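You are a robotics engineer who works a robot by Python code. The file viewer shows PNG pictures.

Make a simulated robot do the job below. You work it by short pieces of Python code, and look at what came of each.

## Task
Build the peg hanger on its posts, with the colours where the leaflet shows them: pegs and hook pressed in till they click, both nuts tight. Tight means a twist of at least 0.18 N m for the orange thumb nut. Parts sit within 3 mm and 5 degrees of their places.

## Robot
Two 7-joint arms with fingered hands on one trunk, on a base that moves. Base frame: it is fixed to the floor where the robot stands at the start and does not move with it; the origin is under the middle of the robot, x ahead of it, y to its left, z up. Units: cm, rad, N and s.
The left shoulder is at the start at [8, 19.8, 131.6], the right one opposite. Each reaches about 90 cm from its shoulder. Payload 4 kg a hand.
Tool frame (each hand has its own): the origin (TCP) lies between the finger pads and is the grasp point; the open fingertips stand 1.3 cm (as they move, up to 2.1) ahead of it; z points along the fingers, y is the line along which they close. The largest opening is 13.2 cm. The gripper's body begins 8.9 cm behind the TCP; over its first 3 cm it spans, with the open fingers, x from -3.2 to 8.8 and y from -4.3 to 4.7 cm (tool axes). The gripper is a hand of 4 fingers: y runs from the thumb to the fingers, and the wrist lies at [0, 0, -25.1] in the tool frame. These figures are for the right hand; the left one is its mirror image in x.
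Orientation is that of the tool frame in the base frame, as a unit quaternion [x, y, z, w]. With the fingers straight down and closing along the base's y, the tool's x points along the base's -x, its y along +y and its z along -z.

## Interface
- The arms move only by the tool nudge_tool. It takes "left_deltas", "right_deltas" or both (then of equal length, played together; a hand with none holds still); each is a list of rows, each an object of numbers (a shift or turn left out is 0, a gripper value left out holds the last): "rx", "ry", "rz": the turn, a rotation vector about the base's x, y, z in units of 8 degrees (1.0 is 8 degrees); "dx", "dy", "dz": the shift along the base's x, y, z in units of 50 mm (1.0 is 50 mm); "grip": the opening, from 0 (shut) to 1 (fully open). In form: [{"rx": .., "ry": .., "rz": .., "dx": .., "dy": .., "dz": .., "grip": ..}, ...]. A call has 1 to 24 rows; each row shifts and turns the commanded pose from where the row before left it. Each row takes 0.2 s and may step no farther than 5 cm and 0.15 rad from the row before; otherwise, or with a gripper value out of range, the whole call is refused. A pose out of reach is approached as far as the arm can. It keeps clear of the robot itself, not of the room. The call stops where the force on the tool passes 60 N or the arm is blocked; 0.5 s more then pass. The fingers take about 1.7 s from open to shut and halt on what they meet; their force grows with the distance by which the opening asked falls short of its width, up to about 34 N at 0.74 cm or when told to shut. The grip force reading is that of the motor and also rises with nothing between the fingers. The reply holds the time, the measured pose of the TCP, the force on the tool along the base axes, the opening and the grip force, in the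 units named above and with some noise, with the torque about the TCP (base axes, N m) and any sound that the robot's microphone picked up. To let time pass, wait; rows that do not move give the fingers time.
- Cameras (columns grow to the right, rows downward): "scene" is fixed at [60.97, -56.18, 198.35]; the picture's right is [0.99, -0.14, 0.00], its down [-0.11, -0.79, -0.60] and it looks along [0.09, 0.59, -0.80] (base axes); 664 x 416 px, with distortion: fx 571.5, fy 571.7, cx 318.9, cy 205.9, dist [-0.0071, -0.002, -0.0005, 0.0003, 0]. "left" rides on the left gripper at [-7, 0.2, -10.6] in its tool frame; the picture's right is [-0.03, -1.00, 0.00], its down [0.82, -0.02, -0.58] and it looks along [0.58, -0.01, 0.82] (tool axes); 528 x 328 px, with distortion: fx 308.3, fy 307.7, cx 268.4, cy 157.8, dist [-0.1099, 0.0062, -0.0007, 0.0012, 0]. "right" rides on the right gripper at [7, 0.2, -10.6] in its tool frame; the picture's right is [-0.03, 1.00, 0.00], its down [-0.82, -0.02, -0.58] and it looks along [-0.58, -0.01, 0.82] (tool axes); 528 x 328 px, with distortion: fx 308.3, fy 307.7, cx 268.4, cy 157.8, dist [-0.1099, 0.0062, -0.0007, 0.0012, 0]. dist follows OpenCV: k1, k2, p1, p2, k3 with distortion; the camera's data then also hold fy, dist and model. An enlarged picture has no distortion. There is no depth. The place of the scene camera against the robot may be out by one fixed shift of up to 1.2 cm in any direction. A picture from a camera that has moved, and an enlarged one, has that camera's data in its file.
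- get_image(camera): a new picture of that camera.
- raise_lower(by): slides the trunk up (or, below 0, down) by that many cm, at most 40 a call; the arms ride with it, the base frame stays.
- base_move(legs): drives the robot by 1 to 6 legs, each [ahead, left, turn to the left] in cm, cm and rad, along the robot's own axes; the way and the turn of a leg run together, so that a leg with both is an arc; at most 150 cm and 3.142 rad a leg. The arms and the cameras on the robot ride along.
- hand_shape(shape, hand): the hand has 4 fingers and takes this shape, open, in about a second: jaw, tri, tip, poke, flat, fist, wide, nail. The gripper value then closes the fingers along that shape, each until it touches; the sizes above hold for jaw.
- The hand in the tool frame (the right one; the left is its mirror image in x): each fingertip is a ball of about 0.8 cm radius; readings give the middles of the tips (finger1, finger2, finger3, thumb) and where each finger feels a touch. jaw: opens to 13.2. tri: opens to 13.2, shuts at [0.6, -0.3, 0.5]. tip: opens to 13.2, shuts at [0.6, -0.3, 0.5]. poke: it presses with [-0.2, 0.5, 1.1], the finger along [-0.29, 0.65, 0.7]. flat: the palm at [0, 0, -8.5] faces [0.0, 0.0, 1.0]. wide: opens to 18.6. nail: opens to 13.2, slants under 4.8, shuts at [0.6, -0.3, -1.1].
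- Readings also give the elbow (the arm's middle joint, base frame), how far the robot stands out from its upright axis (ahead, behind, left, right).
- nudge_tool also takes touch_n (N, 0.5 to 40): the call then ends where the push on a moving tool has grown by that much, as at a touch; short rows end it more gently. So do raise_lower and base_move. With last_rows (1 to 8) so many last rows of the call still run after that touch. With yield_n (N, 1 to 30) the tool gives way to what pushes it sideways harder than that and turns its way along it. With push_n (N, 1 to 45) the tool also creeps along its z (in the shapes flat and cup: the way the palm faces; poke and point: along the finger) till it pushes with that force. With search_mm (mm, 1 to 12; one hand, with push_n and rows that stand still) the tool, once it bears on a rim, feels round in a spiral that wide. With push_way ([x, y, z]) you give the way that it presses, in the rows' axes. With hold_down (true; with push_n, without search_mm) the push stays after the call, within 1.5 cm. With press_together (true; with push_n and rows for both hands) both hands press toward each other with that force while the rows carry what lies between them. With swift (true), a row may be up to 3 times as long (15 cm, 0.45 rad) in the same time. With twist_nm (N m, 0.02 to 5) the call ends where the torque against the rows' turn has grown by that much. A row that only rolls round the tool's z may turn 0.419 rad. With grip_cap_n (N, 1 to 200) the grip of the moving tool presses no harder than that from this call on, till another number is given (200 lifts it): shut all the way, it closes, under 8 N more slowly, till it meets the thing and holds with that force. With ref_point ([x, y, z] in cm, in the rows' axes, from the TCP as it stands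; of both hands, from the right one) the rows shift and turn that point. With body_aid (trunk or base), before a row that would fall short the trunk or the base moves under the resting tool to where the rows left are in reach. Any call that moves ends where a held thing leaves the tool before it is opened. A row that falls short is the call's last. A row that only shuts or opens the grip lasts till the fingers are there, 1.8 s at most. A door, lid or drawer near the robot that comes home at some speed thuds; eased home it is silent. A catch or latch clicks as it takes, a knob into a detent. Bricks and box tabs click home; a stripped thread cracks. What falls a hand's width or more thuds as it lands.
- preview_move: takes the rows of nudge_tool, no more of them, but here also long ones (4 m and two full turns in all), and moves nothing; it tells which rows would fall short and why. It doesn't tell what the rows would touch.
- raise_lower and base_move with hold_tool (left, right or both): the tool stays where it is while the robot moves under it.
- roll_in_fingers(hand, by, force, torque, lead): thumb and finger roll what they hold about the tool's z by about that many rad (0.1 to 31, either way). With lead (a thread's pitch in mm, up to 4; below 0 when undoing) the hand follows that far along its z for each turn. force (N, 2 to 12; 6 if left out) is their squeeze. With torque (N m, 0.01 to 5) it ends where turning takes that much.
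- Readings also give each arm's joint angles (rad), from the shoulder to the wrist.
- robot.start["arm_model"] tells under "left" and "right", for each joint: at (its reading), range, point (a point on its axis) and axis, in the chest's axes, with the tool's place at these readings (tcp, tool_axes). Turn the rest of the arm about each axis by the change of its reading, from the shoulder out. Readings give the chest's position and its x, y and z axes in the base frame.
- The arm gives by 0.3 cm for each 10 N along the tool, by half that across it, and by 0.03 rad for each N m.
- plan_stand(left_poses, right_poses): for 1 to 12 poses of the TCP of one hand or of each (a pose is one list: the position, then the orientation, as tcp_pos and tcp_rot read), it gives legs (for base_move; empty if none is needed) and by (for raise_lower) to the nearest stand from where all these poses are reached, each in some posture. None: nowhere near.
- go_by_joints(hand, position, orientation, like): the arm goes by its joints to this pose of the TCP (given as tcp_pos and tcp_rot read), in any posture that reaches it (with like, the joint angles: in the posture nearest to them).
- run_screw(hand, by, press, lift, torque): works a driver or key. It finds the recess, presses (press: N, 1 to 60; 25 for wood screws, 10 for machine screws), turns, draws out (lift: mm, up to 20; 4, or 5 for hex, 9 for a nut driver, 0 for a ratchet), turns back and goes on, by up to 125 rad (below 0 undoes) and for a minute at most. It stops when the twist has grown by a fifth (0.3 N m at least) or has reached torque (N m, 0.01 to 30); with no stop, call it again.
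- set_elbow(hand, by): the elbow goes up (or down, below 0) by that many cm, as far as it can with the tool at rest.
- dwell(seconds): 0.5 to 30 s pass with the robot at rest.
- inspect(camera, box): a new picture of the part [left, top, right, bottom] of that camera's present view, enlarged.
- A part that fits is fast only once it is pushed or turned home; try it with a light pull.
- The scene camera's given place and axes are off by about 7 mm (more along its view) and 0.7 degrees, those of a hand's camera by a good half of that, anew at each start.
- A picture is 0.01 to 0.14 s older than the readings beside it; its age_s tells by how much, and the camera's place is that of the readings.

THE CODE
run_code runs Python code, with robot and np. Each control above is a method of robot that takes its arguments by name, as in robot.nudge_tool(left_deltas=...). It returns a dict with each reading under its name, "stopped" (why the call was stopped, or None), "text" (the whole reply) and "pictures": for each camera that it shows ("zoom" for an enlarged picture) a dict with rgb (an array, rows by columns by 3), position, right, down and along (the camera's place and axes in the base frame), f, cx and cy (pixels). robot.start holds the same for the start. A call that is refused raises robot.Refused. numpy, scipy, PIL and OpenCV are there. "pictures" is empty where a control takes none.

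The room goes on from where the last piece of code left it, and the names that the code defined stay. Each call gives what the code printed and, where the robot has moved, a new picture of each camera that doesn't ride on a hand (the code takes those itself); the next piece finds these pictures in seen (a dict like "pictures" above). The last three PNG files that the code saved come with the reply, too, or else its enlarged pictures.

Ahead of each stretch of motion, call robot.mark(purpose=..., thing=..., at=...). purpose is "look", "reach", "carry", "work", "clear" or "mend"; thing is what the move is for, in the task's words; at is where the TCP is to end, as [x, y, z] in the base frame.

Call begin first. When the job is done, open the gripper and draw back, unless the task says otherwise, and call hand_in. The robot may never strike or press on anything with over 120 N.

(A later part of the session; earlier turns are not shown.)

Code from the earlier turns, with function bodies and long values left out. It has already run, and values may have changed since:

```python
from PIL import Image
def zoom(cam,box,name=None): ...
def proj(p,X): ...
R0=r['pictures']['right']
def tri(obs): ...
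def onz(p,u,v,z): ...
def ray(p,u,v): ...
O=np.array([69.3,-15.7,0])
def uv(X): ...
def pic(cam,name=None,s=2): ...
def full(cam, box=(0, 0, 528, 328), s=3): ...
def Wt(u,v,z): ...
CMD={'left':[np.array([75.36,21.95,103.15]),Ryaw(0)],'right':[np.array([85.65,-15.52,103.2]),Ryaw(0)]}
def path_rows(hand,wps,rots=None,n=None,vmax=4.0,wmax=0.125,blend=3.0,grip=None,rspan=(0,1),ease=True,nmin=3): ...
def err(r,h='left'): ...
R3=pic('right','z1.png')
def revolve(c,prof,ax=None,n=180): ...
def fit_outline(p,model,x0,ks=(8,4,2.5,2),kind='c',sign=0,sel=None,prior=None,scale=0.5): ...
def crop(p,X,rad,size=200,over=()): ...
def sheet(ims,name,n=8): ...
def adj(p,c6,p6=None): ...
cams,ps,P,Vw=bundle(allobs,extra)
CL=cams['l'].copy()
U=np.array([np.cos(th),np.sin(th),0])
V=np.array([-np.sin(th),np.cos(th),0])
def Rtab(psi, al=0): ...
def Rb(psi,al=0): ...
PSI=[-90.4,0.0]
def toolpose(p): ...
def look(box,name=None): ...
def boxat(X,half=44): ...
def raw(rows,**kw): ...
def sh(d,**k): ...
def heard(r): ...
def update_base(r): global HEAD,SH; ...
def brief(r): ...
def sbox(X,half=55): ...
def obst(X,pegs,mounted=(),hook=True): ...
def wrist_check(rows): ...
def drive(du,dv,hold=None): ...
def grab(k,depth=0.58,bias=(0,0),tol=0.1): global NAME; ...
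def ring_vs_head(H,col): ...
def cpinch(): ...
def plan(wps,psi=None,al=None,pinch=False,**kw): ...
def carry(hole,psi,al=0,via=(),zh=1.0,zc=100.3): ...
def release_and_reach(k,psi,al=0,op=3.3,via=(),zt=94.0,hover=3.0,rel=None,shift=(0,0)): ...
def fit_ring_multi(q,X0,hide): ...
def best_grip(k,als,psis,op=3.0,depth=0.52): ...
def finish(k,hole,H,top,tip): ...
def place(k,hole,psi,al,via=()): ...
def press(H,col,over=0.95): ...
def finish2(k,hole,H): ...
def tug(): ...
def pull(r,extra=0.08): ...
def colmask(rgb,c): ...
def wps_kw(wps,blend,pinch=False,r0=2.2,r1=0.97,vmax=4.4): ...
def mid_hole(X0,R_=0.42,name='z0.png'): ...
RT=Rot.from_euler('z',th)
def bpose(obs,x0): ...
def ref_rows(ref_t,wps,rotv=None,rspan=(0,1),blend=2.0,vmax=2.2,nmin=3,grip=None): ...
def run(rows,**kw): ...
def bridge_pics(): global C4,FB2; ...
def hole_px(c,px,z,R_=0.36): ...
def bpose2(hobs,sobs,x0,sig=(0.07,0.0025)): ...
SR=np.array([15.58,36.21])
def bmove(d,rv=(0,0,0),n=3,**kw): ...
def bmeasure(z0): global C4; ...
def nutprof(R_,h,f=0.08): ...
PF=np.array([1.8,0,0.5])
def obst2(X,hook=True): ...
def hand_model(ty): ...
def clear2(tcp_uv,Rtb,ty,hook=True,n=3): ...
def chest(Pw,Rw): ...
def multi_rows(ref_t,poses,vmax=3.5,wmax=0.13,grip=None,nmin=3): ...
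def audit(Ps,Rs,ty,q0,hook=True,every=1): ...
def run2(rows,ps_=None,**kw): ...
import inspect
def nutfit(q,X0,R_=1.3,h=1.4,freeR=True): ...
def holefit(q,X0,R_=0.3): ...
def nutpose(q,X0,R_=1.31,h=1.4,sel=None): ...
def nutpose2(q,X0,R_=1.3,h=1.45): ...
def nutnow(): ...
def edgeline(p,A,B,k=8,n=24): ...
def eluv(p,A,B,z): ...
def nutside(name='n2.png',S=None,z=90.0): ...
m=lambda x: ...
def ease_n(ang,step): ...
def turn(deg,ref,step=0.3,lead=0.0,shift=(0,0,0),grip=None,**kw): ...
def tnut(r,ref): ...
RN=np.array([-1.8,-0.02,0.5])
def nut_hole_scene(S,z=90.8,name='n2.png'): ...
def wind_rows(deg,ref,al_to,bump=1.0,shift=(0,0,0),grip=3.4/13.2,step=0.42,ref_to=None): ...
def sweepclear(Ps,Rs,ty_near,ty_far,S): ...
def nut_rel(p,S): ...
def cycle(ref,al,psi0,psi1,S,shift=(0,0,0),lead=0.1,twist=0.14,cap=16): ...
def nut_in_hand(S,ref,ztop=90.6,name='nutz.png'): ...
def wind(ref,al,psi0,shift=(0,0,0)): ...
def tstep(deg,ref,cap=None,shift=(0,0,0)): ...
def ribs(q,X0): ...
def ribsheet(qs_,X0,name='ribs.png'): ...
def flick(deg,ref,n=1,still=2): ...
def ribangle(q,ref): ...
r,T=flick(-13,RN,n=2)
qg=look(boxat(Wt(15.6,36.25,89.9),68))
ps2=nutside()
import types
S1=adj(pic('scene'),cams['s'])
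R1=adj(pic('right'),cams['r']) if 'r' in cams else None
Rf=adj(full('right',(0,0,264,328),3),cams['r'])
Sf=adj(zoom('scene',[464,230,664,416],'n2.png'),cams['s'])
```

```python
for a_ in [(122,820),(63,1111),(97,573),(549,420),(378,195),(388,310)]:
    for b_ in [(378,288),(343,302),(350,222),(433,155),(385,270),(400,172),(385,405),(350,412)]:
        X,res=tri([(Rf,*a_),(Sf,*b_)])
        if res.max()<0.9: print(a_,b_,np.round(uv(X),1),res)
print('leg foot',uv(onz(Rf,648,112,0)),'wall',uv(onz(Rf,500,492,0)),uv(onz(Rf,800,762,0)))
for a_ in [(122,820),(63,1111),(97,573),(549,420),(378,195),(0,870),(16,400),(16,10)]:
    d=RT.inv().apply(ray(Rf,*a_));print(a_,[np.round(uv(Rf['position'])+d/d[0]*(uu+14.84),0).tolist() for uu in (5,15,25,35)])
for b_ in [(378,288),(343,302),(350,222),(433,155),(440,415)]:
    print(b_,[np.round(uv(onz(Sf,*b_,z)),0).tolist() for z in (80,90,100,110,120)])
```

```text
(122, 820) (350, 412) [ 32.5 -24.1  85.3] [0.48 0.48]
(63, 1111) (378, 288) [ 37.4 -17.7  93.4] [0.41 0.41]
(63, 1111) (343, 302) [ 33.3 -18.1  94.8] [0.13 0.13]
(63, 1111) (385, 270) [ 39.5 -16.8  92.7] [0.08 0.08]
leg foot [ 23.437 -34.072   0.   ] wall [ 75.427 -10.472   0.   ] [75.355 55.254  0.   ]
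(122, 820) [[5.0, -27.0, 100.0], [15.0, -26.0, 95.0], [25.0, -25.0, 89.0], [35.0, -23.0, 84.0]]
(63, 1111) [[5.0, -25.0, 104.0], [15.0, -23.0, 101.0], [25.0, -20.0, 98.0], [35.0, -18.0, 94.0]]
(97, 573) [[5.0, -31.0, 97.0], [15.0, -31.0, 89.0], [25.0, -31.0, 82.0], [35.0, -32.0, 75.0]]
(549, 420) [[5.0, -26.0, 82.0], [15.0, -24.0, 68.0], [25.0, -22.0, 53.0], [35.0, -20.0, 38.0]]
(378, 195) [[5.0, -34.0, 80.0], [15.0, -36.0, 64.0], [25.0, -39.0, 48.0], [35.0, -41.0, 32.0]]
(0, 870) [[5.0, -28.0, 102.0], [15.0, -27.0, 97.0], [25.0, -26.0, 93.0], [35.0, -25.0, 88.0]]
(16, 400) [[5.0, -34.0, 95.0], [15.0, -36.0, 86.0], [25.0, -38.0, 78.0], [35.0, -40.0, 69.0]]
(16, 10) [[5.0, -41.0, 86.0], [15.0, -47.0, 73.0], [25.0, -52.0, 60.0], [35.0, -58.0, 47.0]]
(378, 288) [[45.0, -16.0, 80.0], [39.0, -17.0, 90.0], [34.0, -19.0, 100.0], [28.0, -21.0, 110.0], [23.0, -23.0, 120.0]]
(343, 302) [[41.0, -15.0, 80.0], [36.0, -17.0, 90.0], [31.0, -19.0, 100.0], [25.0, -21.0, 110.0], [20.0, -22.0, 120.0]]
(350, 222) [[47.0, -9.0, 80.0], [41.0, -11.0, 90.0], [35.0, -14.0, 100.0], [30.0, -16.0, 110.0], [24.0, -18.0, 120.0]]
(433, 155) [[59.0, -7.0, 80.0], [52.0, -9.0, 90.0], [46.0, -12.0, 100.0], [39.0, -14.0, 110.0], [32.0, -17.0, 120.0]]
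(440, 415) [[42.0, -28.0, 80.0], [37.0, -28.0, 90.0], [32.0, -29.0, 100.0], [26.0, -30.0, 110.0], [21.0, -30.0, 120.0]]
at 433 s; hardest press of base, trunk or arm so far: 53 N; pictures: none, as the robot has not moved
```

```python
P=CMD['left'][0]
robot.mark(purpose='clear',thing='orange thumb nut',at=[float(x) for x in P+[0,0,5.5]])
r=raw([{'grip':3.4/13.2}]+path_rows('left',[P+[0,0,5.5]],vmax=2.5,grip=3.4/13.2),grip_cap_n=10);brief(r);print(heard(r))
ps2=nutside('n2.png');print(nut_rel(ps2,SR))
robot.mark(purpose='reach',thing='second orange thumb nut',at=[float(x) for x in Wt(32.8,2.6,80.8)])
s0=uv(SH);r=drive(-18.8-s0[0],14.0-s0[1]);print(r['chest position'],uv(r['right_tcp_pos']),r['robot x, y, heading'])
```

```text
{'stopped': None, 'clock': 435.5, 'tcp_pos': [74.77, 23.37, 96.02], 'force': [-0.4, 0.0, 0.5], 'ft_torque': [-0.02, 0.0, -0.01], 'finger_gap': 3.5, 'grasp_force': 0.2}
[]
(array([-0.067, -4.126]), -4.993, array([15.588, 40.099,  1.084]))
shoulder [-18.575  14.533 134.17 ] tcp [35.605 22.842 96.023] None [] [0.487, 0.37, 0.702] [0.042, -0.415, 1.676]
[39.91, -27.49, 134.17] [  7.341 -36.901 100.74 ] [39.37, -27.28, 0.005]
at 438 s; hardest press of base, trunk or arm so far: 53 N; pictures: scene, n2.png
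```

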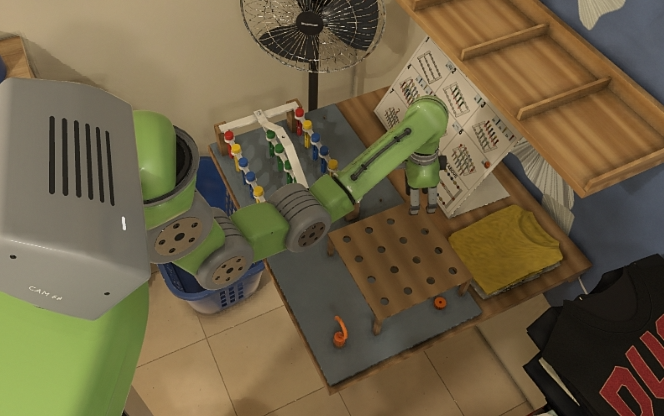

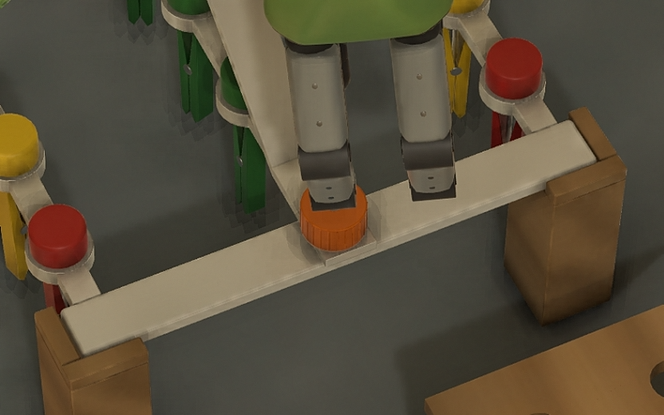

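```python
PSI[0]=PSI[0];print(PSI,(CMD['left'][1]*Rb(*PSI).inv()).as_rotvec()*57.3)
for al in (9,10,11,12,13):
    for vv in (4.2,4.35,4.5):
        Rr=Rtab(-90,al);t=np.array([32.82,vv,80.45])-Rr.apply(PF)
        print(al,vv,clear2(t,Rr,2.6,True,3),clear2(t,Rr,0.55,True,2))
rows,Ps,Rs,ps_=multi_rows(PF,[((33.6,9.0,93.0),-135,8),((32.9,2.2,90.0),-98,10),((32.82,2.6,85.5),-90,11),((32.82,3.5,81.9),-90,11)],vmax=3.2,grip=3.6/13.2)
audit(Ps,Rs,2.6,np.array(r['left_joint angles']));print(len(rows),wrist_check(rows),robot.preview_move(left_deltas=rows)['text'].split('\n')[0])
```

```text
[np.float64(-202.6369517780172), 6] [ 0.06   0.032 -0.667]
9 4.2 [(-0.32, 'legs'), (-0.16, 'mat'), (0.08, 'board')] [(-0.16, 'mat'), (0.01, 'legs')]
9 4.35 [(-0.45, 'legs'), (-0.16, 'mat'), (-0.07, 'board')] [(-0.16, 'mat'), (-0.09, 'board')]
9 4.5 [(-0.57, 'legs'), (-0.22, 'board'), (-0.16, 'mat')] [(-0.24, 'board'), (-0.16, 'mat')]
10 4.2 [(-0.24, 'legs'), (-0.23, 'mat'), (0.2, 'board')] [(-0.23, 'mat'), (0.07, 'legs')]
10 4.35 [(-0.38, 'legs'), (-0.23, 'mat'), (0.05, 'board')] [(-0.23, 'mat'), (-0.02, 'legs')]
10 4.5 [(-0.5, 'legs'), (-0.23, 'mat'), (-0.1, 'board')] [(-0.23, 'mat'), (-0.12, 'board')]
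11 4.2 [(-0.29, 'mat'), (-0.16, 'legs'), (0.33, 'board')] [(-0.29, 'mat'), (0.12, 'legs')]
11 4.35 [(-0.3, 'legs'), (-0.29, 'mat'), (0.18, 'board')] [(-0.29, 'mat'), (0.02, 'legs')]
11 4.5 [(-0.43, 'legs'), (-0.29, 'mat'), (0.03, 'board')] [(-0.29, 'mat'), (-0.06, 'legs')]
12 4.2 [(-0.35, 'mat'), (-0.09, 'legs'), (0.45, 'board')] [(-0.35, 'mat'), (0.18, 'legs')]
12 4.35 [(-0.35, 'mat'), (-0.22, 'legs'), (0.3, 'board')] [(-0.35, 'mat'), (0.08, 'legs')]
12 4.5 [(-0.36, 'legs'), (-0.35, 'mat'), (0.15, 'board')] [(-0.35, 'mat'), (-0.02, 'legs')]
13 4.2 [(-0.41, 'mat'), (-0.01, 'legs'), (0.56, 'board')] [(-0.41, 'mat'), (0.24, 'legs')]
13 4.35 [(-0.41, 'mat'), (-0.15, 'legs'), (0.42, 'board')] [(-0.41, 'mat'), (0.13, 'legs')]
13 4.5 [(-0.41, 'mat'), (-0.28, 'legs'), (0.27, 'board')] [(-0.41, 'mat'), (0.03, 'legs')]
[(0.5, 'legs'), (0.56, 'board'), (1.16, 'mat'), (9.18, 'shelf'), (10.73, 'leaflet')]
[(0.48, 0.38, 13.3, 22.6, -1.28, 0.0), (0.44, 0.31, 12.4, 21.8, -1.08, 0.0), (0.36, 0.21, 11.0, 20.9, -0.74, 0.0), (0.27, 0.15, 10.2, 20.3, -0.42, 0.0), (0.18, 0.13, 9.9, 20.1, -0.09, 0.0), (0.1, 0.16, 10.5, 19.9, 0.24, 0.0), (0.01, 0.25, 11.9, 19.7, 0.59, 0.0), (-0.04, 0.37, 13.8, 19.4, 0.88, 0.0), (-0.04, 0.48, 15.5, 19.4, 0.98, 0.0), (-0.03, 0.52, 16.0, 19.5, 0.93, 0.0)]
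18 (np.float64(11.007338916553849), np.float64(60.906205848305056)) every row is in reach
at 438 s; hardest press of base, trunk or arm so far: 53 N; pictures: scene
```

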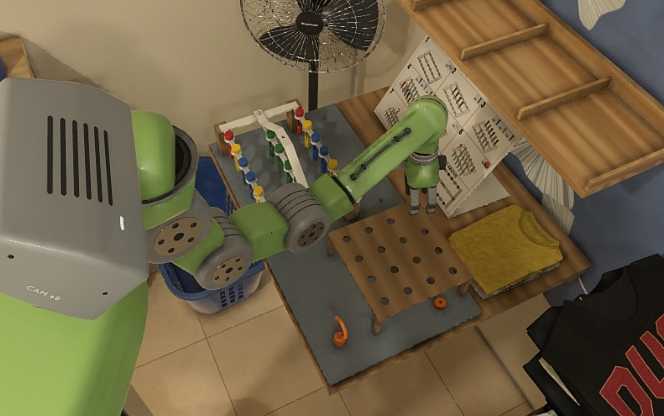

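```python
rows,Ps,Rs,ps_=multi_rows(PF,[((33.6,9.0,93.0),-135,8),((32.8,2.0,90.0),-98,10),((32.7,2.4,85.5),-90,11),((32.7,3.2,82.0),-90,11)],vmax=3.2,grip=3.4/13.2)
audit(Ps,Rs,2.5,np.array(r['left_joint angles']))
r=run2(rows,ps_);brief(r);print(err(r),r['left_joint angles'])
qF=adj(full('left',(0,0,528,230),3),CL);qF['tp'],qF['tR']=toolpose(pic('left'));Image.fromarray(qF['rgb']).save('left_now.png')
ps=adj(zoom('scene',sbox(Wt(34,4,83),55),'n2.png'),cams['s'])
```

```text
[(0.83, 'board'), (0.83, 'legs'), (1.26, 'mat'), (9.18, 'shelf'), (10.9, 'leaflet')]
[(0.48, 0.38, 13.3, 22.6, -1.28, 0.0), (0.44, 0.31, 12.4, 21.9, -1.08, 0.0), (0.36, 0.21, 11.0, 20.9, -0.75, 0.0), (0.27, 0.15, 10.2, 20.4, -0.42, 0.0), (0.18, 0.13, 10.0, 20.1, -0.09, 0.0), (0.1, 0.16, 10.5, 19.9, 0.24, 0.0), (0.01, 0.25, 11.9, 19.7, 0.59, 0.0), (-0.05, 0.36, 13.7, 19.4, 0.88, 0.0), (-0.04, 0.48, 15.5, 19.3, 0.99, 0.0), (-0.03, 0.51, 16.0, 19.4, 0.94, 0.0)]
{'stopped': None, 'clock': 442.7, 'tcp_pos': [100.09, -4.55, 82.07], 'force': [0.1, 0.0, -0.4], 'ft_torque': [0.02, 0.0, -0.03], 'finger_gap': 3.5, 'grasp_force': 0.0}
(array([ 0.064, -0.12 , -0.077]), array([ 0.016, -0.071, -0.073])) [-0.033, 0.489, 0.559, 0.394, 0.389, -1.819, 0.927]
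at 443 s; hardest press of base, trunk or arm so far: 53 N; pictures: scene, left_now.png, n2.png
```

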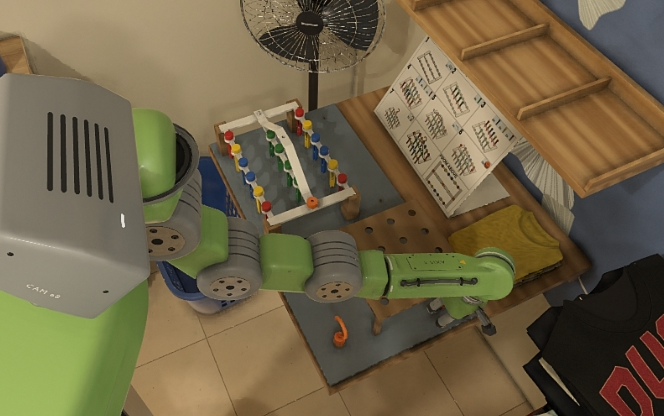

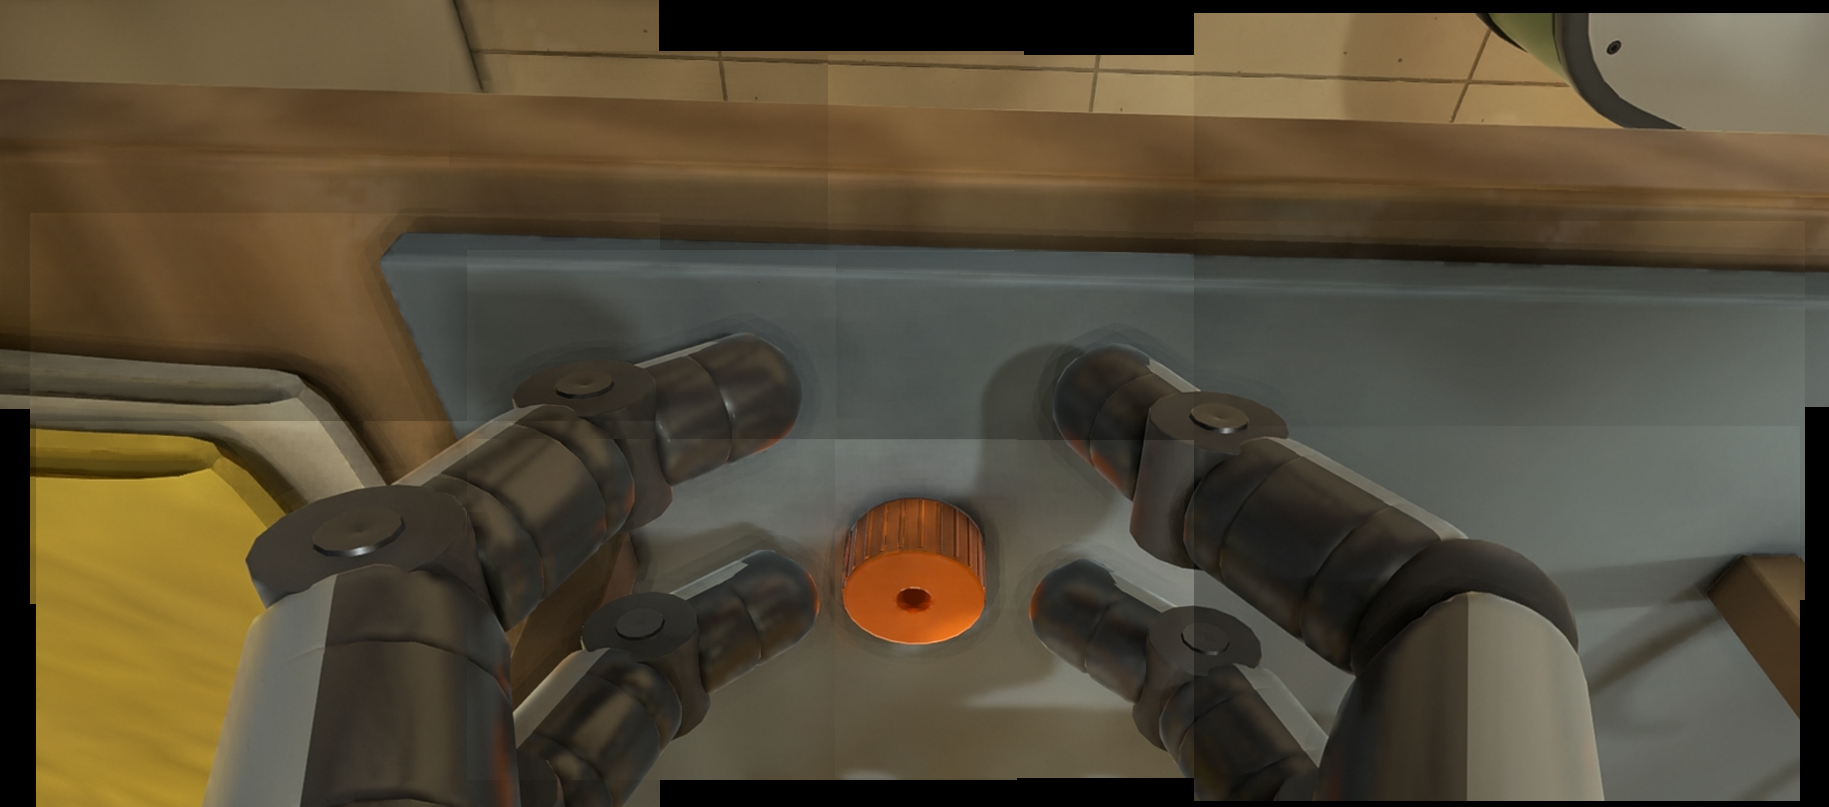

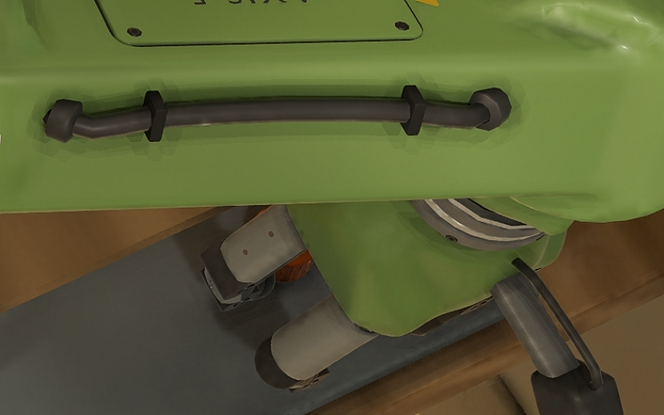

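```python
print('leg foot',[np.round(uv(onz(qF,*px,79.25)),2) for px in [(632,535),(637,590),(1745,555),(1708,592)]])
q=look(boxat(Wt(32.82,4.67,80.0),44),'nutz.png')
for R_ in (1.3,):
    m2=lambda x:revolve(x[:3],nutprof(R_,1.45))
    x,g=fit_outline(q,m2,list(Wt(32.82,4.67,80.7)),ks=(30,14,8,4,2.5));print(R_,uv(x),g)
m=lambda y:revolve([y[0],y[1],80.7],nutprof(y[2],1.45));y,g=fit_outline(q,m,[x[0],x[1],1.3],ks=(14,8,4,2.5));print(uv([y[0],y[1],80.7]),y[2],g)
print('PF',uv(q['tp']+q['tR'].apply(PF)),'cmd',uv(CMD['left'][0]+CMD['left'][1].apply(PF)))
pr=adj(pic('right','right_now.png'),cams['r']);print(proj(pr,Wt(34,4,85)))
```

```text
leg foot [array([38.12,  4.35, 79.25]), array([38.36,  5.93, 79.25]), array([16.9 ,  4.17, 79.25]), array([16.93,  5.24, 79.25])]
1.3 [32.739  4.626 80.517] 0.6555555555555556
[32.734  4.424 80.7  ] 1.2755892840201426 0.6888888888888889
PF [32.569  3.066 81.907] cmd [32.7  3.2 82. ]
[272.532 333.571]
at 443 s; hardest press of base, trunk or arm so far: 53 N; pictures: nutz.png, right_now.png
```

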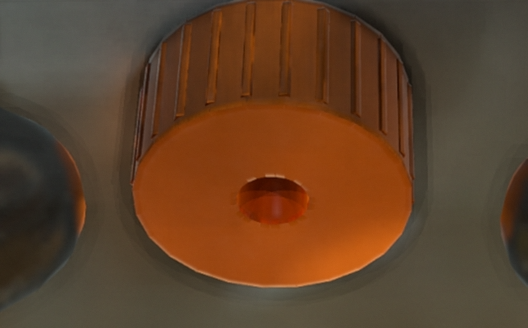

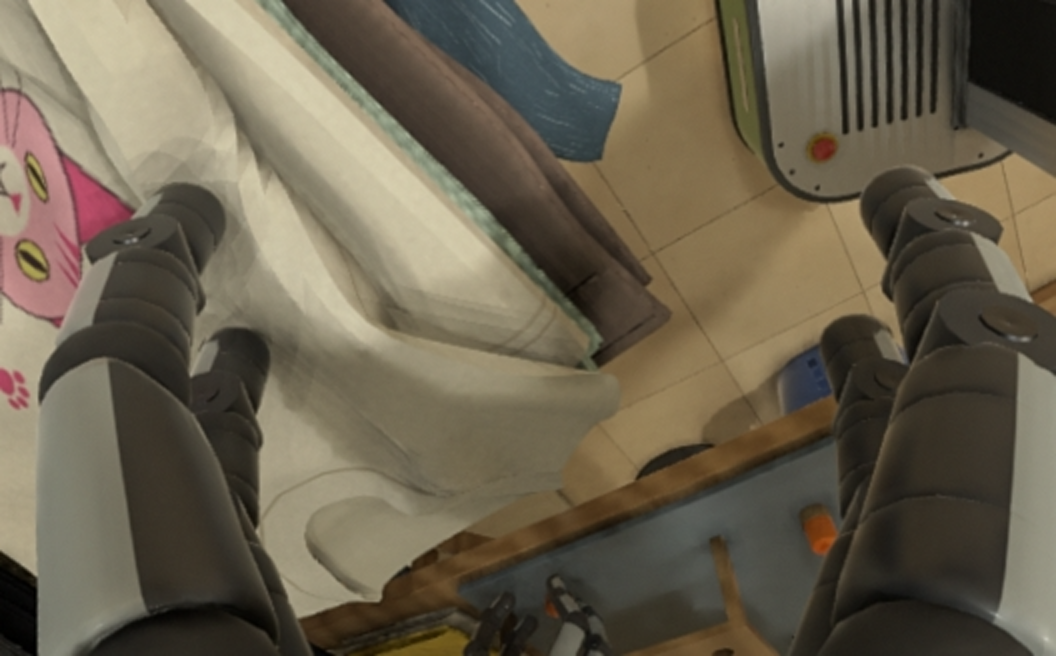

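```python
print([l for l in r['text'].split('\n') if l.startswith('right_') and ('force' in l or 'touch' in l or 'tcp_pos' in l)])
Rg=adj(full('right',(0,0,400,328),3),cams['r']);Image.fromarray(Rg['rgb']).save('right_now.png');print(uv(Rg['position']),Rg['rgb'].shape)
for P_ in (R0,R1,R3):
    try: print(uv(P_['position']),P_['rgb'].shape)
    except Exception as e: print(e)
```

```text
['right_tcp_pos: [87.54, -48.63, 100.75]', 'right_force: [1.3, 0.0, 0.3]', 'right_grasp_force: 0.2']
[  3.514 -42.668 111.419] (1159, 1385, 3)
[-19.104  17.046 109.24 ] (328, 528, 3)
[-14.843 -30.136 111.27 ] (328, 528, 3)
[ -5.209 -21.623 111.36 ] (328, 528, 3)
at 443 s; hardest press of base, trunk or arm so far: 53 N; pictures: right_now.png
```

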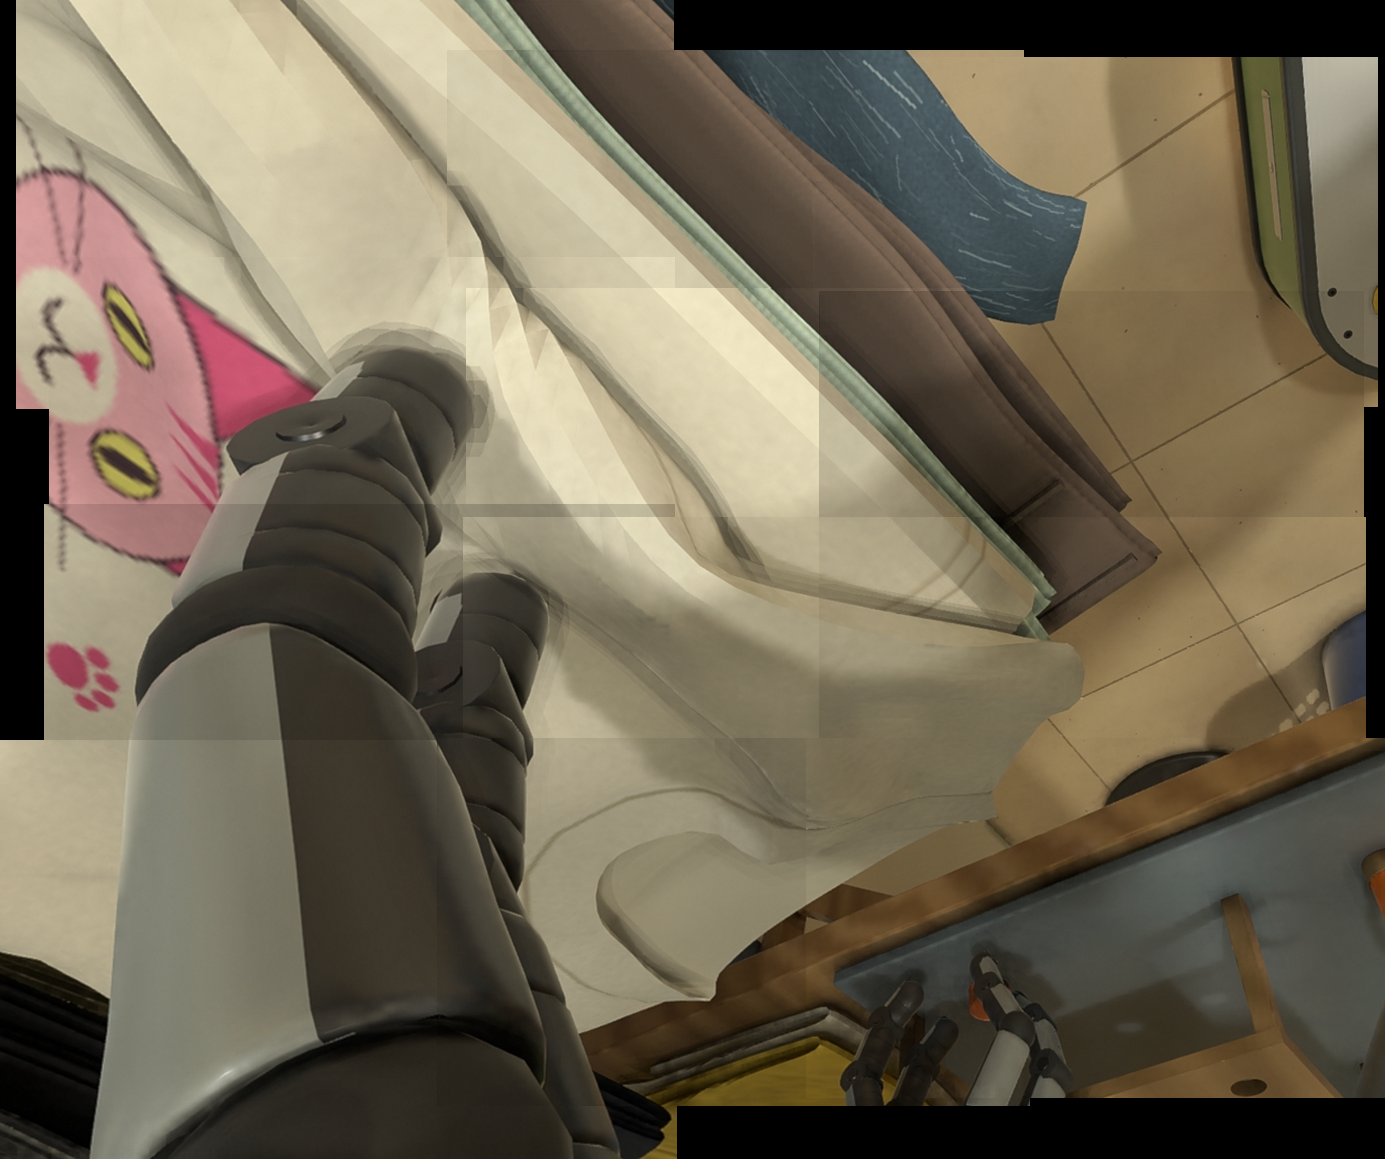

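```python
for a_,b_ in [((378,195),(1086,203)),((388,310),(1055,320)),((80,470),(1060,484)),((97,573),(1053,598)),((122,820),(995,818)),((122,820),(712,997)),((63,1111),(670,1118))]:
    X,res=tri([(Rf,*a_),(Rg,*b_)]);print(a_,b_,np.round(uv(X),1),res)
for px in [(400,345),(480,580),(100,380),(90,680),(700,560)]:
    print(px,[np.round(uv(onz(Rg,*px,z)),0).tolist() for z in (86,92,98)])
```

```text
(378, 195) (1086, 203) [  4.3 -34.1  81.1] [0.09 0.09]
(388, 310) (1055, 320) [  7.  -31.6  81.5] [0.14 0.14]
(80, 470) (1060, 484) [  7.5 -32.5  93.1] [0.14 0.14]
(97, 573) (1053, 598) [  8.9 -30.6  94.1] [0.29 0.29]
(122, 820) (995, 818) [ 13.3 -26.2  95.8] [0. 0.]
(122, 820) (712, 997) [ 24.2 -24.3  93.1] [2.86 2.86]
(63, 1111) (670, 1118) [ 32.4 -18.4  95.3] [0.17 0.17]
(400, 345) [[23.0, -43.0, 86.0], [18.0, -43.0, 92.0], [14.0, -43.0, 98.0]]
(480, 580) [[27.0, -36.0, 86.0], [22.0, -38.0, 92.0], [16.0, -39.0, 98.0]]
(100, 380) [[31.0, -47.0, 86.0], [24.0, -46.0, 92.0], [18.0, -45.0, 98.0]]
(90, 680) [[43.0, -41.0, 86.0], [34.0, -41.0, 92.0], [24.0, -42.0, 98.0]]
(700, 560) [[21.0, -33.0, 86.0], [17.0, -35.0, 92.0], [13.0, -37.0, 98.0]]
at 443 s; hardest press of base, trunk or arm so far: 53 N; pictures: none, as the robot has not moved
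```

```python
pf=uv(q['tp']+q['tR'].apply(PF));cf=uv(CMD['left'][0]+CMD['left'][1].apply(PF));o=cf-pf
for ps_,vv in ((-90,4.1),(-92.5,4.1),(-93.5,4.1),(-92.5,4.2)):
    Rr=Rtab(ps_,11);t=np.array([32.62,vv,80.45])-Rr.apply(PF);print(ps_,vv,clear2(t,Rr,2.4,True,3),clear2(t,Rr,1.9,True,3))
rows,Ps,Rs,ps_=multi_rows(PF,[(np.array([32.62,3.7,81.1])+o*[0.5,0.5,1],-92,11),(np.array([32.64,4.08,80.45])+o*[0.5,0.5,1],-92.5,11)],vmax=0.4,grip=3.2/13.2)
print(len(rows))
r=run2(rows,ps_,touch_n=2.5);brief(r);print([l for l in r['text'].split('\n') if 'touch' in l])
def nut2look():
    q=look(boxat(Wt(32.74,4.6,80.1),52),'nutz.png')
    m2=lambda x:revolve(x[:3],nutprof(1.3,1.45))
    x,g=fit_outline(q,m2,list(Wt(32.74,4.6,80.6)),ks=(30,14,8,4,2.5));pf=q['tp']+q['tR'].apply(PF)
    print('nut',uv(x),g,'PF',uv(pf),'nut-PF',uv(O+x-pf));sheet([crop(q,x-[0,0,0.6],2.4,500,[m2(x)])],'fit.png');return q,x
q,x=nut2look()
```

```text
-90 4.1 [(-0.29, 'mat'), (0.04, 'legs'), (0.42, 'board')] [(-0.29, 'mat'), (0.12, 'legs'), (0.42, 'board')]
-92.5 4.1 [(-0.29, 'mat'), (0.24, 'board'), (0.25, 'legs')] [(-0.29, 'mat'), (0.24, 'board'), (0.31, 'legs')]
-93.5 4.1 [(-0.29, 'mat'), (0.17, 'board'), (0.33, 'legs')] [(-0.29, 'mat'), (0.17, 'board'), (0.39, 'legs')]
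-92.5 4.2 [(-0.29, 'mat'), (0.14, 'board'), (0.16, 'legs')] [(-0.29, 'mat'), (0.14, 'board'), (0.23, 'legs')]
6
STOP stopped in row 6 (left hand): the force on the tool changed by as much as was asked; the commanded pose now lies on the row's line, as far along as the tool got
{'stopped': "stopped in row 6 (left hand): the force on the tool changed by as much as was asked; the commanded pose now lies on the row's line, as far along as the tool got", 'clock': 444.6, 'tcp_pos': [99.86, -3.55, 81.04], 'force': [0.6, -0.1, 0.9], 'ft_torque': [0.0, 0.01, -0.03], 'finger_gap': 3.17, 'grasp_force': 0.0}
['left_touch: [[-2.23, 2.29, 1.46], -, -, -]']
nut [32.825  4.66  80.696] 0.7111111111111111 PF [32.794  4.081 80.978] nut-PF [ 0.031  0.579 -0.282]
at 445 s; hardest press of base, trunk or arm so far: 53 N; pictures: scene, nutz.png, fit.png
```

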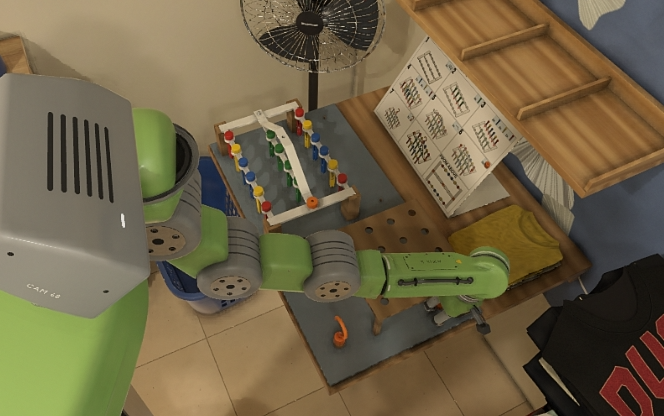

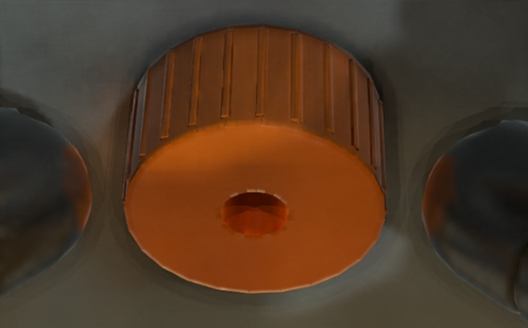

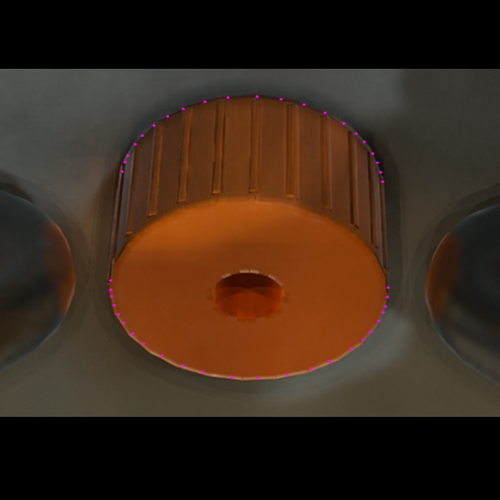

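```python
rows=[sh(0.09*V+[0,0,0.02 if i<3 else 0]) for i in range(4)]
r=run2(rows,touch_n=1.8);brief(r);print([l for l in r['text'].split('\n') if 'touch' in l])
q,x=nut2look()
pr=adj(zoom('right',[236,274,324,328],'right_now.png'),cams['r'])
```

```text
STOP stopped in row 4 (left hand): the force on the tool changed by as much as was asked; the commanded pose now lies on the row's line, as far along as the tool got
{'stopped': "stopped in row 4 (left hand): the force on the tool changed by as much as was asked; the commanded pose now lies on the row's line, as far along as the tool got", 'clock': 446.0, 'tcp_pos': [99.75, -3.5, 81.05], 'force': [0.1, -2.4, -0.5], 'ft_torque': [0.07, -0.02, 0.03], 'finger_gap': 3.18, 'grasp_force': 0.1}
['left_touch: [-, -, [2.66, -4.41, -5.49], -]']
nut [32.947  4.703 80.608] 0.7777777777777778 PF [32.839  4.292 80.929] nut-PF [ 0.108  0.411 -0.321]
at 446 s; hardest press of base, trunk or arm so far: 53 N; pictures: scene, nutz.png, fit.png, right_now.png
```

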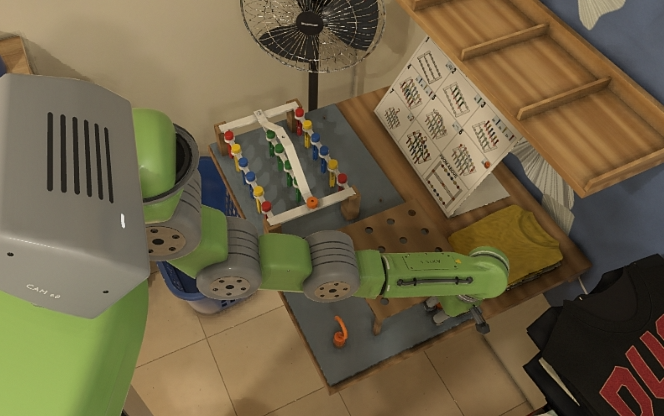

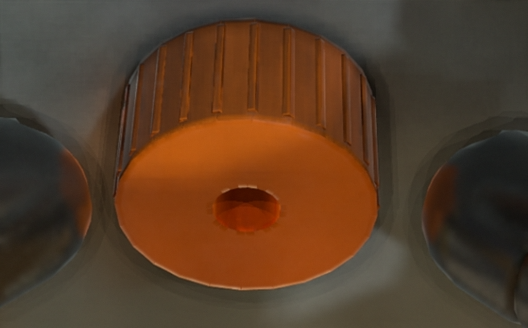

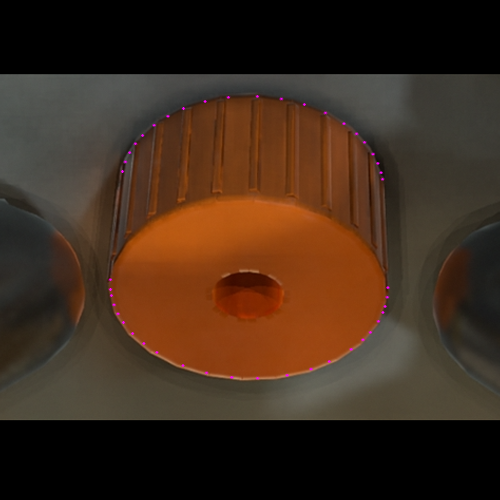

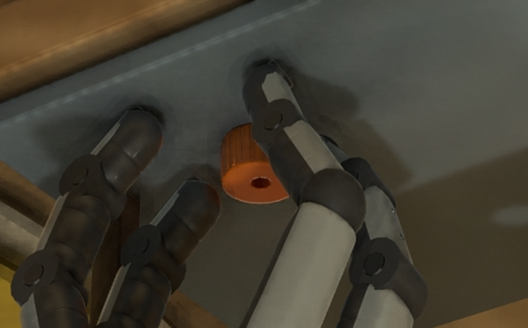

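```python
zt=CMD['left'][1].apply([0,0,1])
r=raw([sh(0.10*zt+0.05*U,grip=2.6/13.2),{'grip':1.75/13.2},{'dx':0},{'dx':0}],grip_cap_n=10);brief(r);print(r['left_fingertips'],[l for l in r['text'].split('\n') if 'touch' in l])
q,x=nut2look()
```

```text
{'stopped': None, 'clock': 448.2, 'tcp_pos': [99.7, -3.48, 81.21], 'force': [0.2, -1.4, 4.9], 'ft_torque': [0.11, 0.08, 0.02], 'finger_gap': 1.77, 'grasp_force': 0.0}
[[-1.75, 1.75, 0.52], [1.82, 1.79, 0.58], [1.78, -1.69, 0.49], [-1.71, -1.67, 0.48]] ['left_touch: [-, -, [1.85, -1.31, 0.99], -]']
nut [32.693  4.867 80.567] 0.5777777777777777 PF [32.761  4.323 81.045] nut-PF [-0.068  0.544 -0.478]
at 448 s; hardest press of base, trunk or arm so far: 53 N; pictures: scene, nutz.png, fit.png
```

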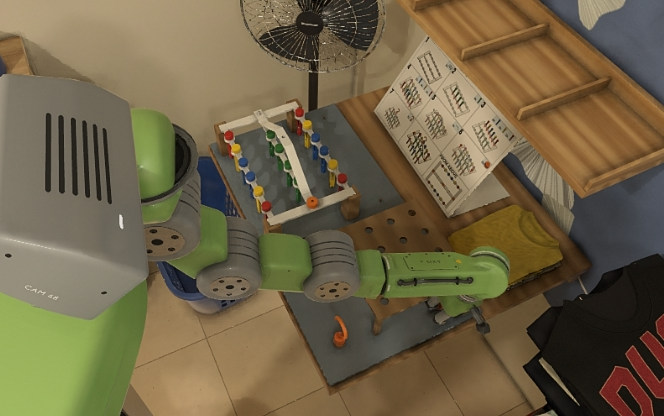

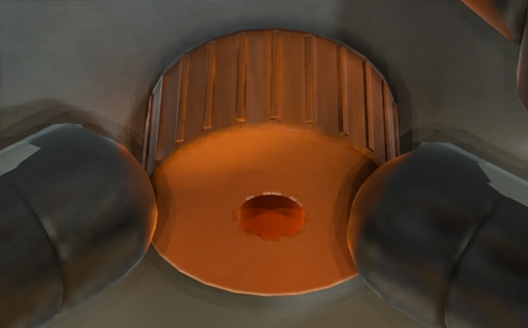

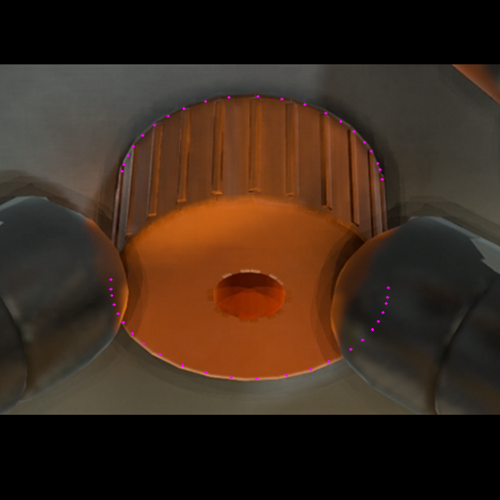

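```python
piv=np.array([2.66,-4.41,-5.49]);piv[1]=0
c=uv(CMD['left'][0]+CMD['left'][1].apply(piv))
rows,Ps,Rs,ps_=multi_rows(piv,[(c+[0.0,0.0,-0.02],-92.5,9.5)],vmax=0.4,grip=2.7/13.2,nmin=2)
r=run2(rows,ps_);brief(r);print([l for l in r['text'].split('\n') if 'touch' in l])
zt=CMD['left'][1].apply([0,0,1])
r=run2([sh(0.08*zt) for i in range(6)],touch_n=3);brief(r);print([l for l in r['text'].split('\n') if 'touch' in l])
q,x=nut2look()
```

```text
{'stopped': None, 'clock': 449.1, 'tcp_pos': [99.7, -3.64, 80.84], 'force': [0.8, -1.5, -0.4], 'ft_torque': [0.06, 0.08, 0.05], 'finger_gap': 2.96, 'grasp_force': 0.1}
['left_touch: [-, -, [2.7, -4.39, -5.6], -]']
STOP stopped in row 4 (left hand): the force on the tool changed by as much as was asked; the commanded pose now lies on the row's line, as far along as the tool got
{'stopped': "stopped in row 4 (left hand): the force on the tool changed by as much as was asked; the commanded pose now lies on the row's line, as far along as the tool got", 'clock': 450.3, 'tcp_pos': [99.89, -3.61, 81.14], 'force': [0.0, -0.4, 1.2], 'ft_torque': [0.02, -0.03, 0.05], 'finger_gap': 2.79, 'grasp_force': 0.1}
['left_touch: [[-2.32, 1.97, 1.48], -, [2.66, -4.28, -5.57], -]']
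nut [32.553  4.724 80.681] 0.7222222222222222 PF [32.659  4.015 80.876] nut-PF [-0.106  0.709 -0.195]
at 450 s; hardest press of base, trunk or arm so far: 53 N; pictures: scene, nutz.png, fit.png
```

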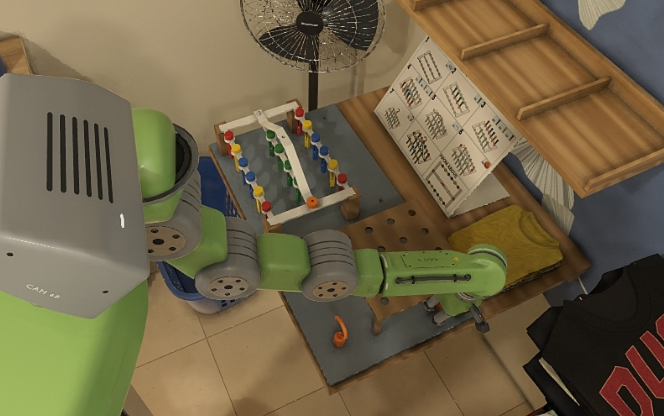

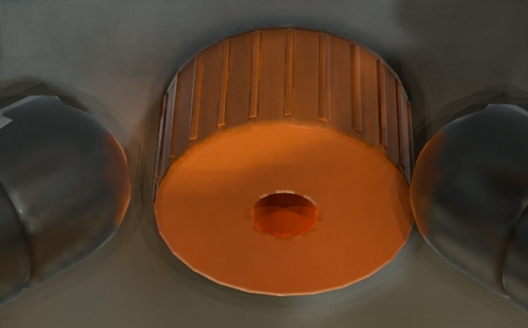

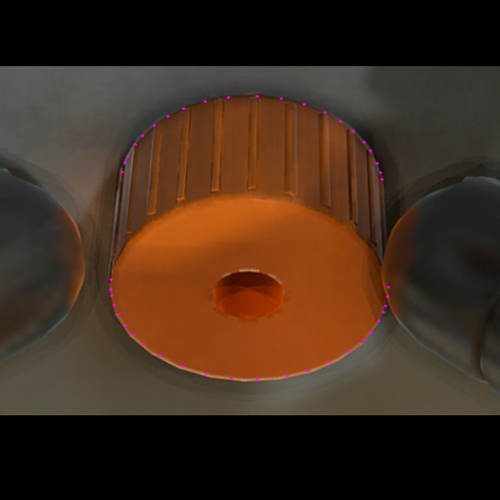

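```python
piv=np.array([2.66,-4.3,-5.57])
c=uv(CMD['left'][0]+CMD['left'][1].apply(piv))
rows,Ps,Rs,ps_=multi_rows(piv,[(c+[-0.12,0.05,0.0],-89,9.5)],vmax=0.4,nmin=4)
r=run2(rows,ps_,touch_n=4);brief(r);print([l for l in r['text'].split('\n') if 'touch' in l])
q,x=nut2look();print(q['tR'].inv().apply(x-q['tp'])-PF)
```

```text
{'stopped': None, 'clock': 451.6, 'tcp_pos': [99.6, -3.32, 81.03], 'force': [0.3, -2.6, -0.8], 'ft_torque': [0.14, 0.11, -0.11], 'finger_gap': 2.83, 'grasp_force': 0.0}
['left_touch: [-, [2.75, 4.29, -5.63], [2.64, -4.28, -5.62], -]']
nut [32.605  4.643 80.706] 0.7222222222222222 PF [32.532  4.179 80.922] nut-PF [ 0.073  0.464 -0.215]
[0.42  0.077 0.29 ]
at 452 s; hardest press of base, trunk or arm so far: 53 N; pictures: scene, nutz.png, fit.png
```

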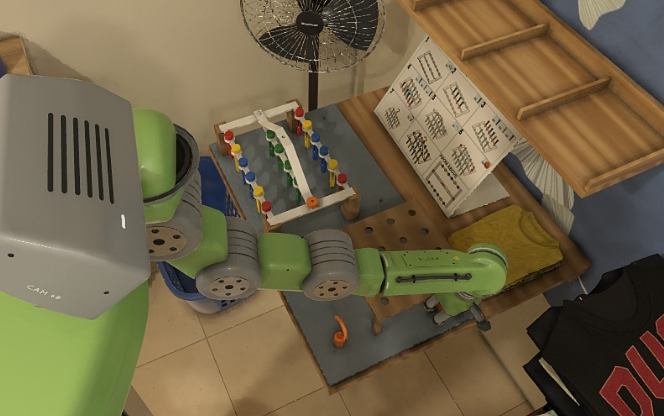

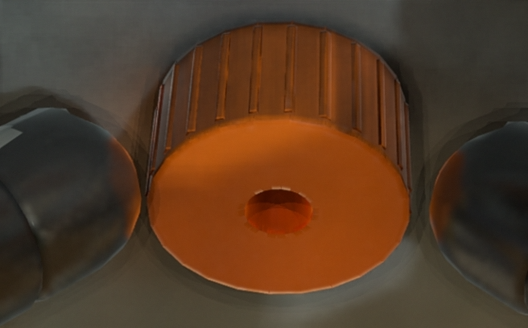

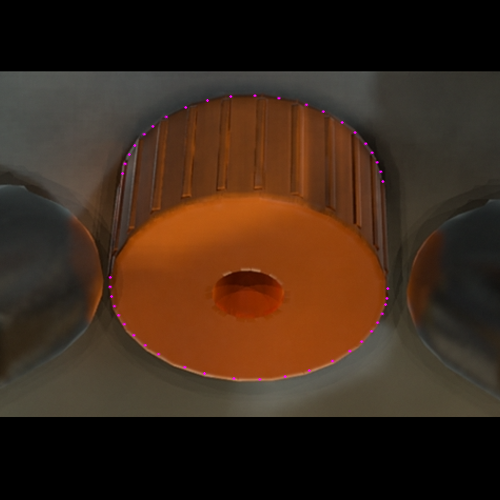

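```python
zt=CMD['left'][1].apply([0,0,1])
r=raw([sh(0.06*zt+0.04*U,grip=2.2/13.2),{'grip':1.55/13.2},{'dx':0},{'dx':0}],grip_cap_n=10);brief(r);print(r['left_fingertips'],[l for l in r['text'].split('\n') if 'touch' in l])
q,x=nut2look()
```

```text
{'stopped': None, 'clock': 457.5, 'tcp_pos': [99.66, -3.35, 80.97], 'force': [1.3, -3.8, 1.1], 'ft_torque': [0.22, 0.09, -0.05], 'finger_gap': 2.22, 'grasp_force': 4.8}
[[-1.74, 1.18, 0.4], [1.74, 1.59, 0.36], [1.79, -1.65, 0.44], [-1.75, -1.53, 0.27]] ['left_touch: [-, [2.0, 1.13, 0.85], [1.96, -1.2, 0.78], -]']
nut [32.539  4.938 80.591] 0.4888888888888889 PF [32.595  4.315 80.802] nut-PF [-0.056  0.623 -0.212]
at 458 s; hardest press of base, trunk or arm so far: 53 N; pictures: scene, nutz.png, fit.png
```

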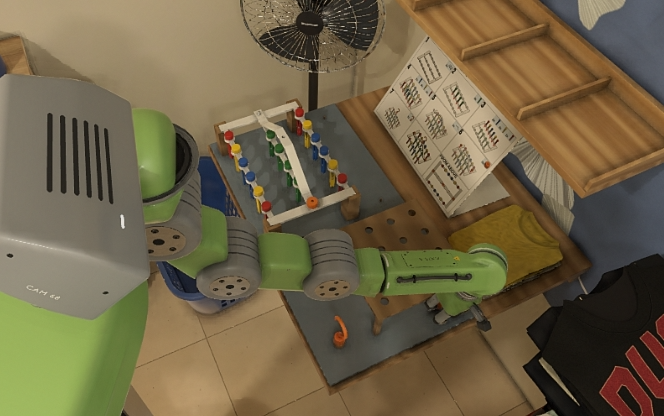

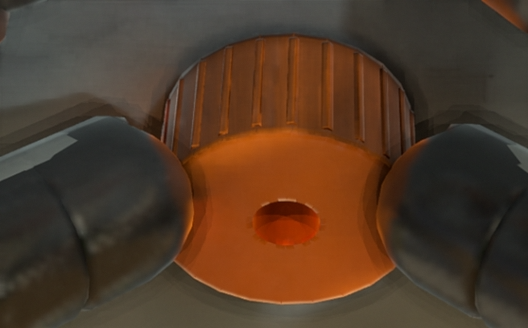

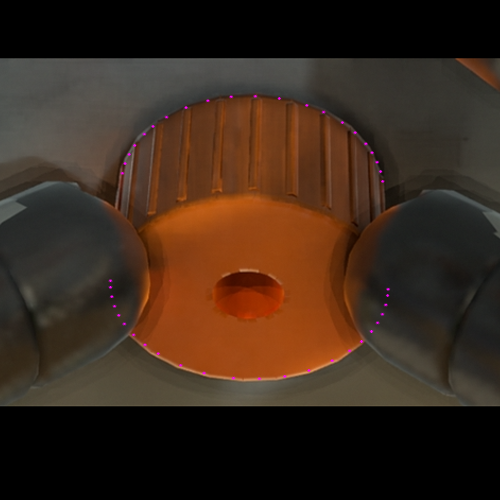

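```python
P=CMD['left'][0]
robot.mark(purpose='carry',thing='second orange thumb nut',at=[float(x) for x in P-3.2*V])
r=run2(path_rows('left',[P-3.2*V],vmax=0.6));brief(r);print(r['left_fingertips'],[l for l in r['text'].split('\n') if 'touch' in l])
def nut2look(X0):
    q=look(boxat(X0-[0,0,0.5],56),'nutz.png')
    m2=lambda x:revolve(x[:3],nutprof(1.3,1.45))
    x,g=fit_outline(q,m2,list(X0),ks=(30,14,8,4,2.5));pf=q['tp']+q['tR'].apply(PF)
    print('nut',uv(x),g,'PF',uv(pf),'nut-PF',uv(O+x-pf));sheet([crop(q,x-[0,0,0.6],2.4,500,[m2(x)])],'fit.png');return q,x
q,x=nut2look(Wt(32.6,1.7,80.65))
```

```text
{'stopped': None, 'clock': 459.7, 'tcp_pos': [100.76, -6.3, 80.87], 'force': [-1.4, 0.8, 3.4], 'ft_torque': [0.05, 0.03, 0.0], 'finger_gap': 2.25, 'grasp_force': 5.6}
[[-1.74, 1.18, 0.4], [1.74, 1.59, 0.36], [1.83, -1.58, 0.4], [-1.75, -1.53, 0.27]] ['left_touch: [-, [2.01, 1.06, 0.84], [1.96, -1.13, 0.64], -]']
nut [32.604  1.917 80.618] 0.5111111111111111 PF [32.651  1.2   80.794] nut-PF [-0.048  0.717 -0.176]
at 460 s; hardest press of base, trunk or arm so far: 53 N; pictures: scene, nutz.png, fit.png
```

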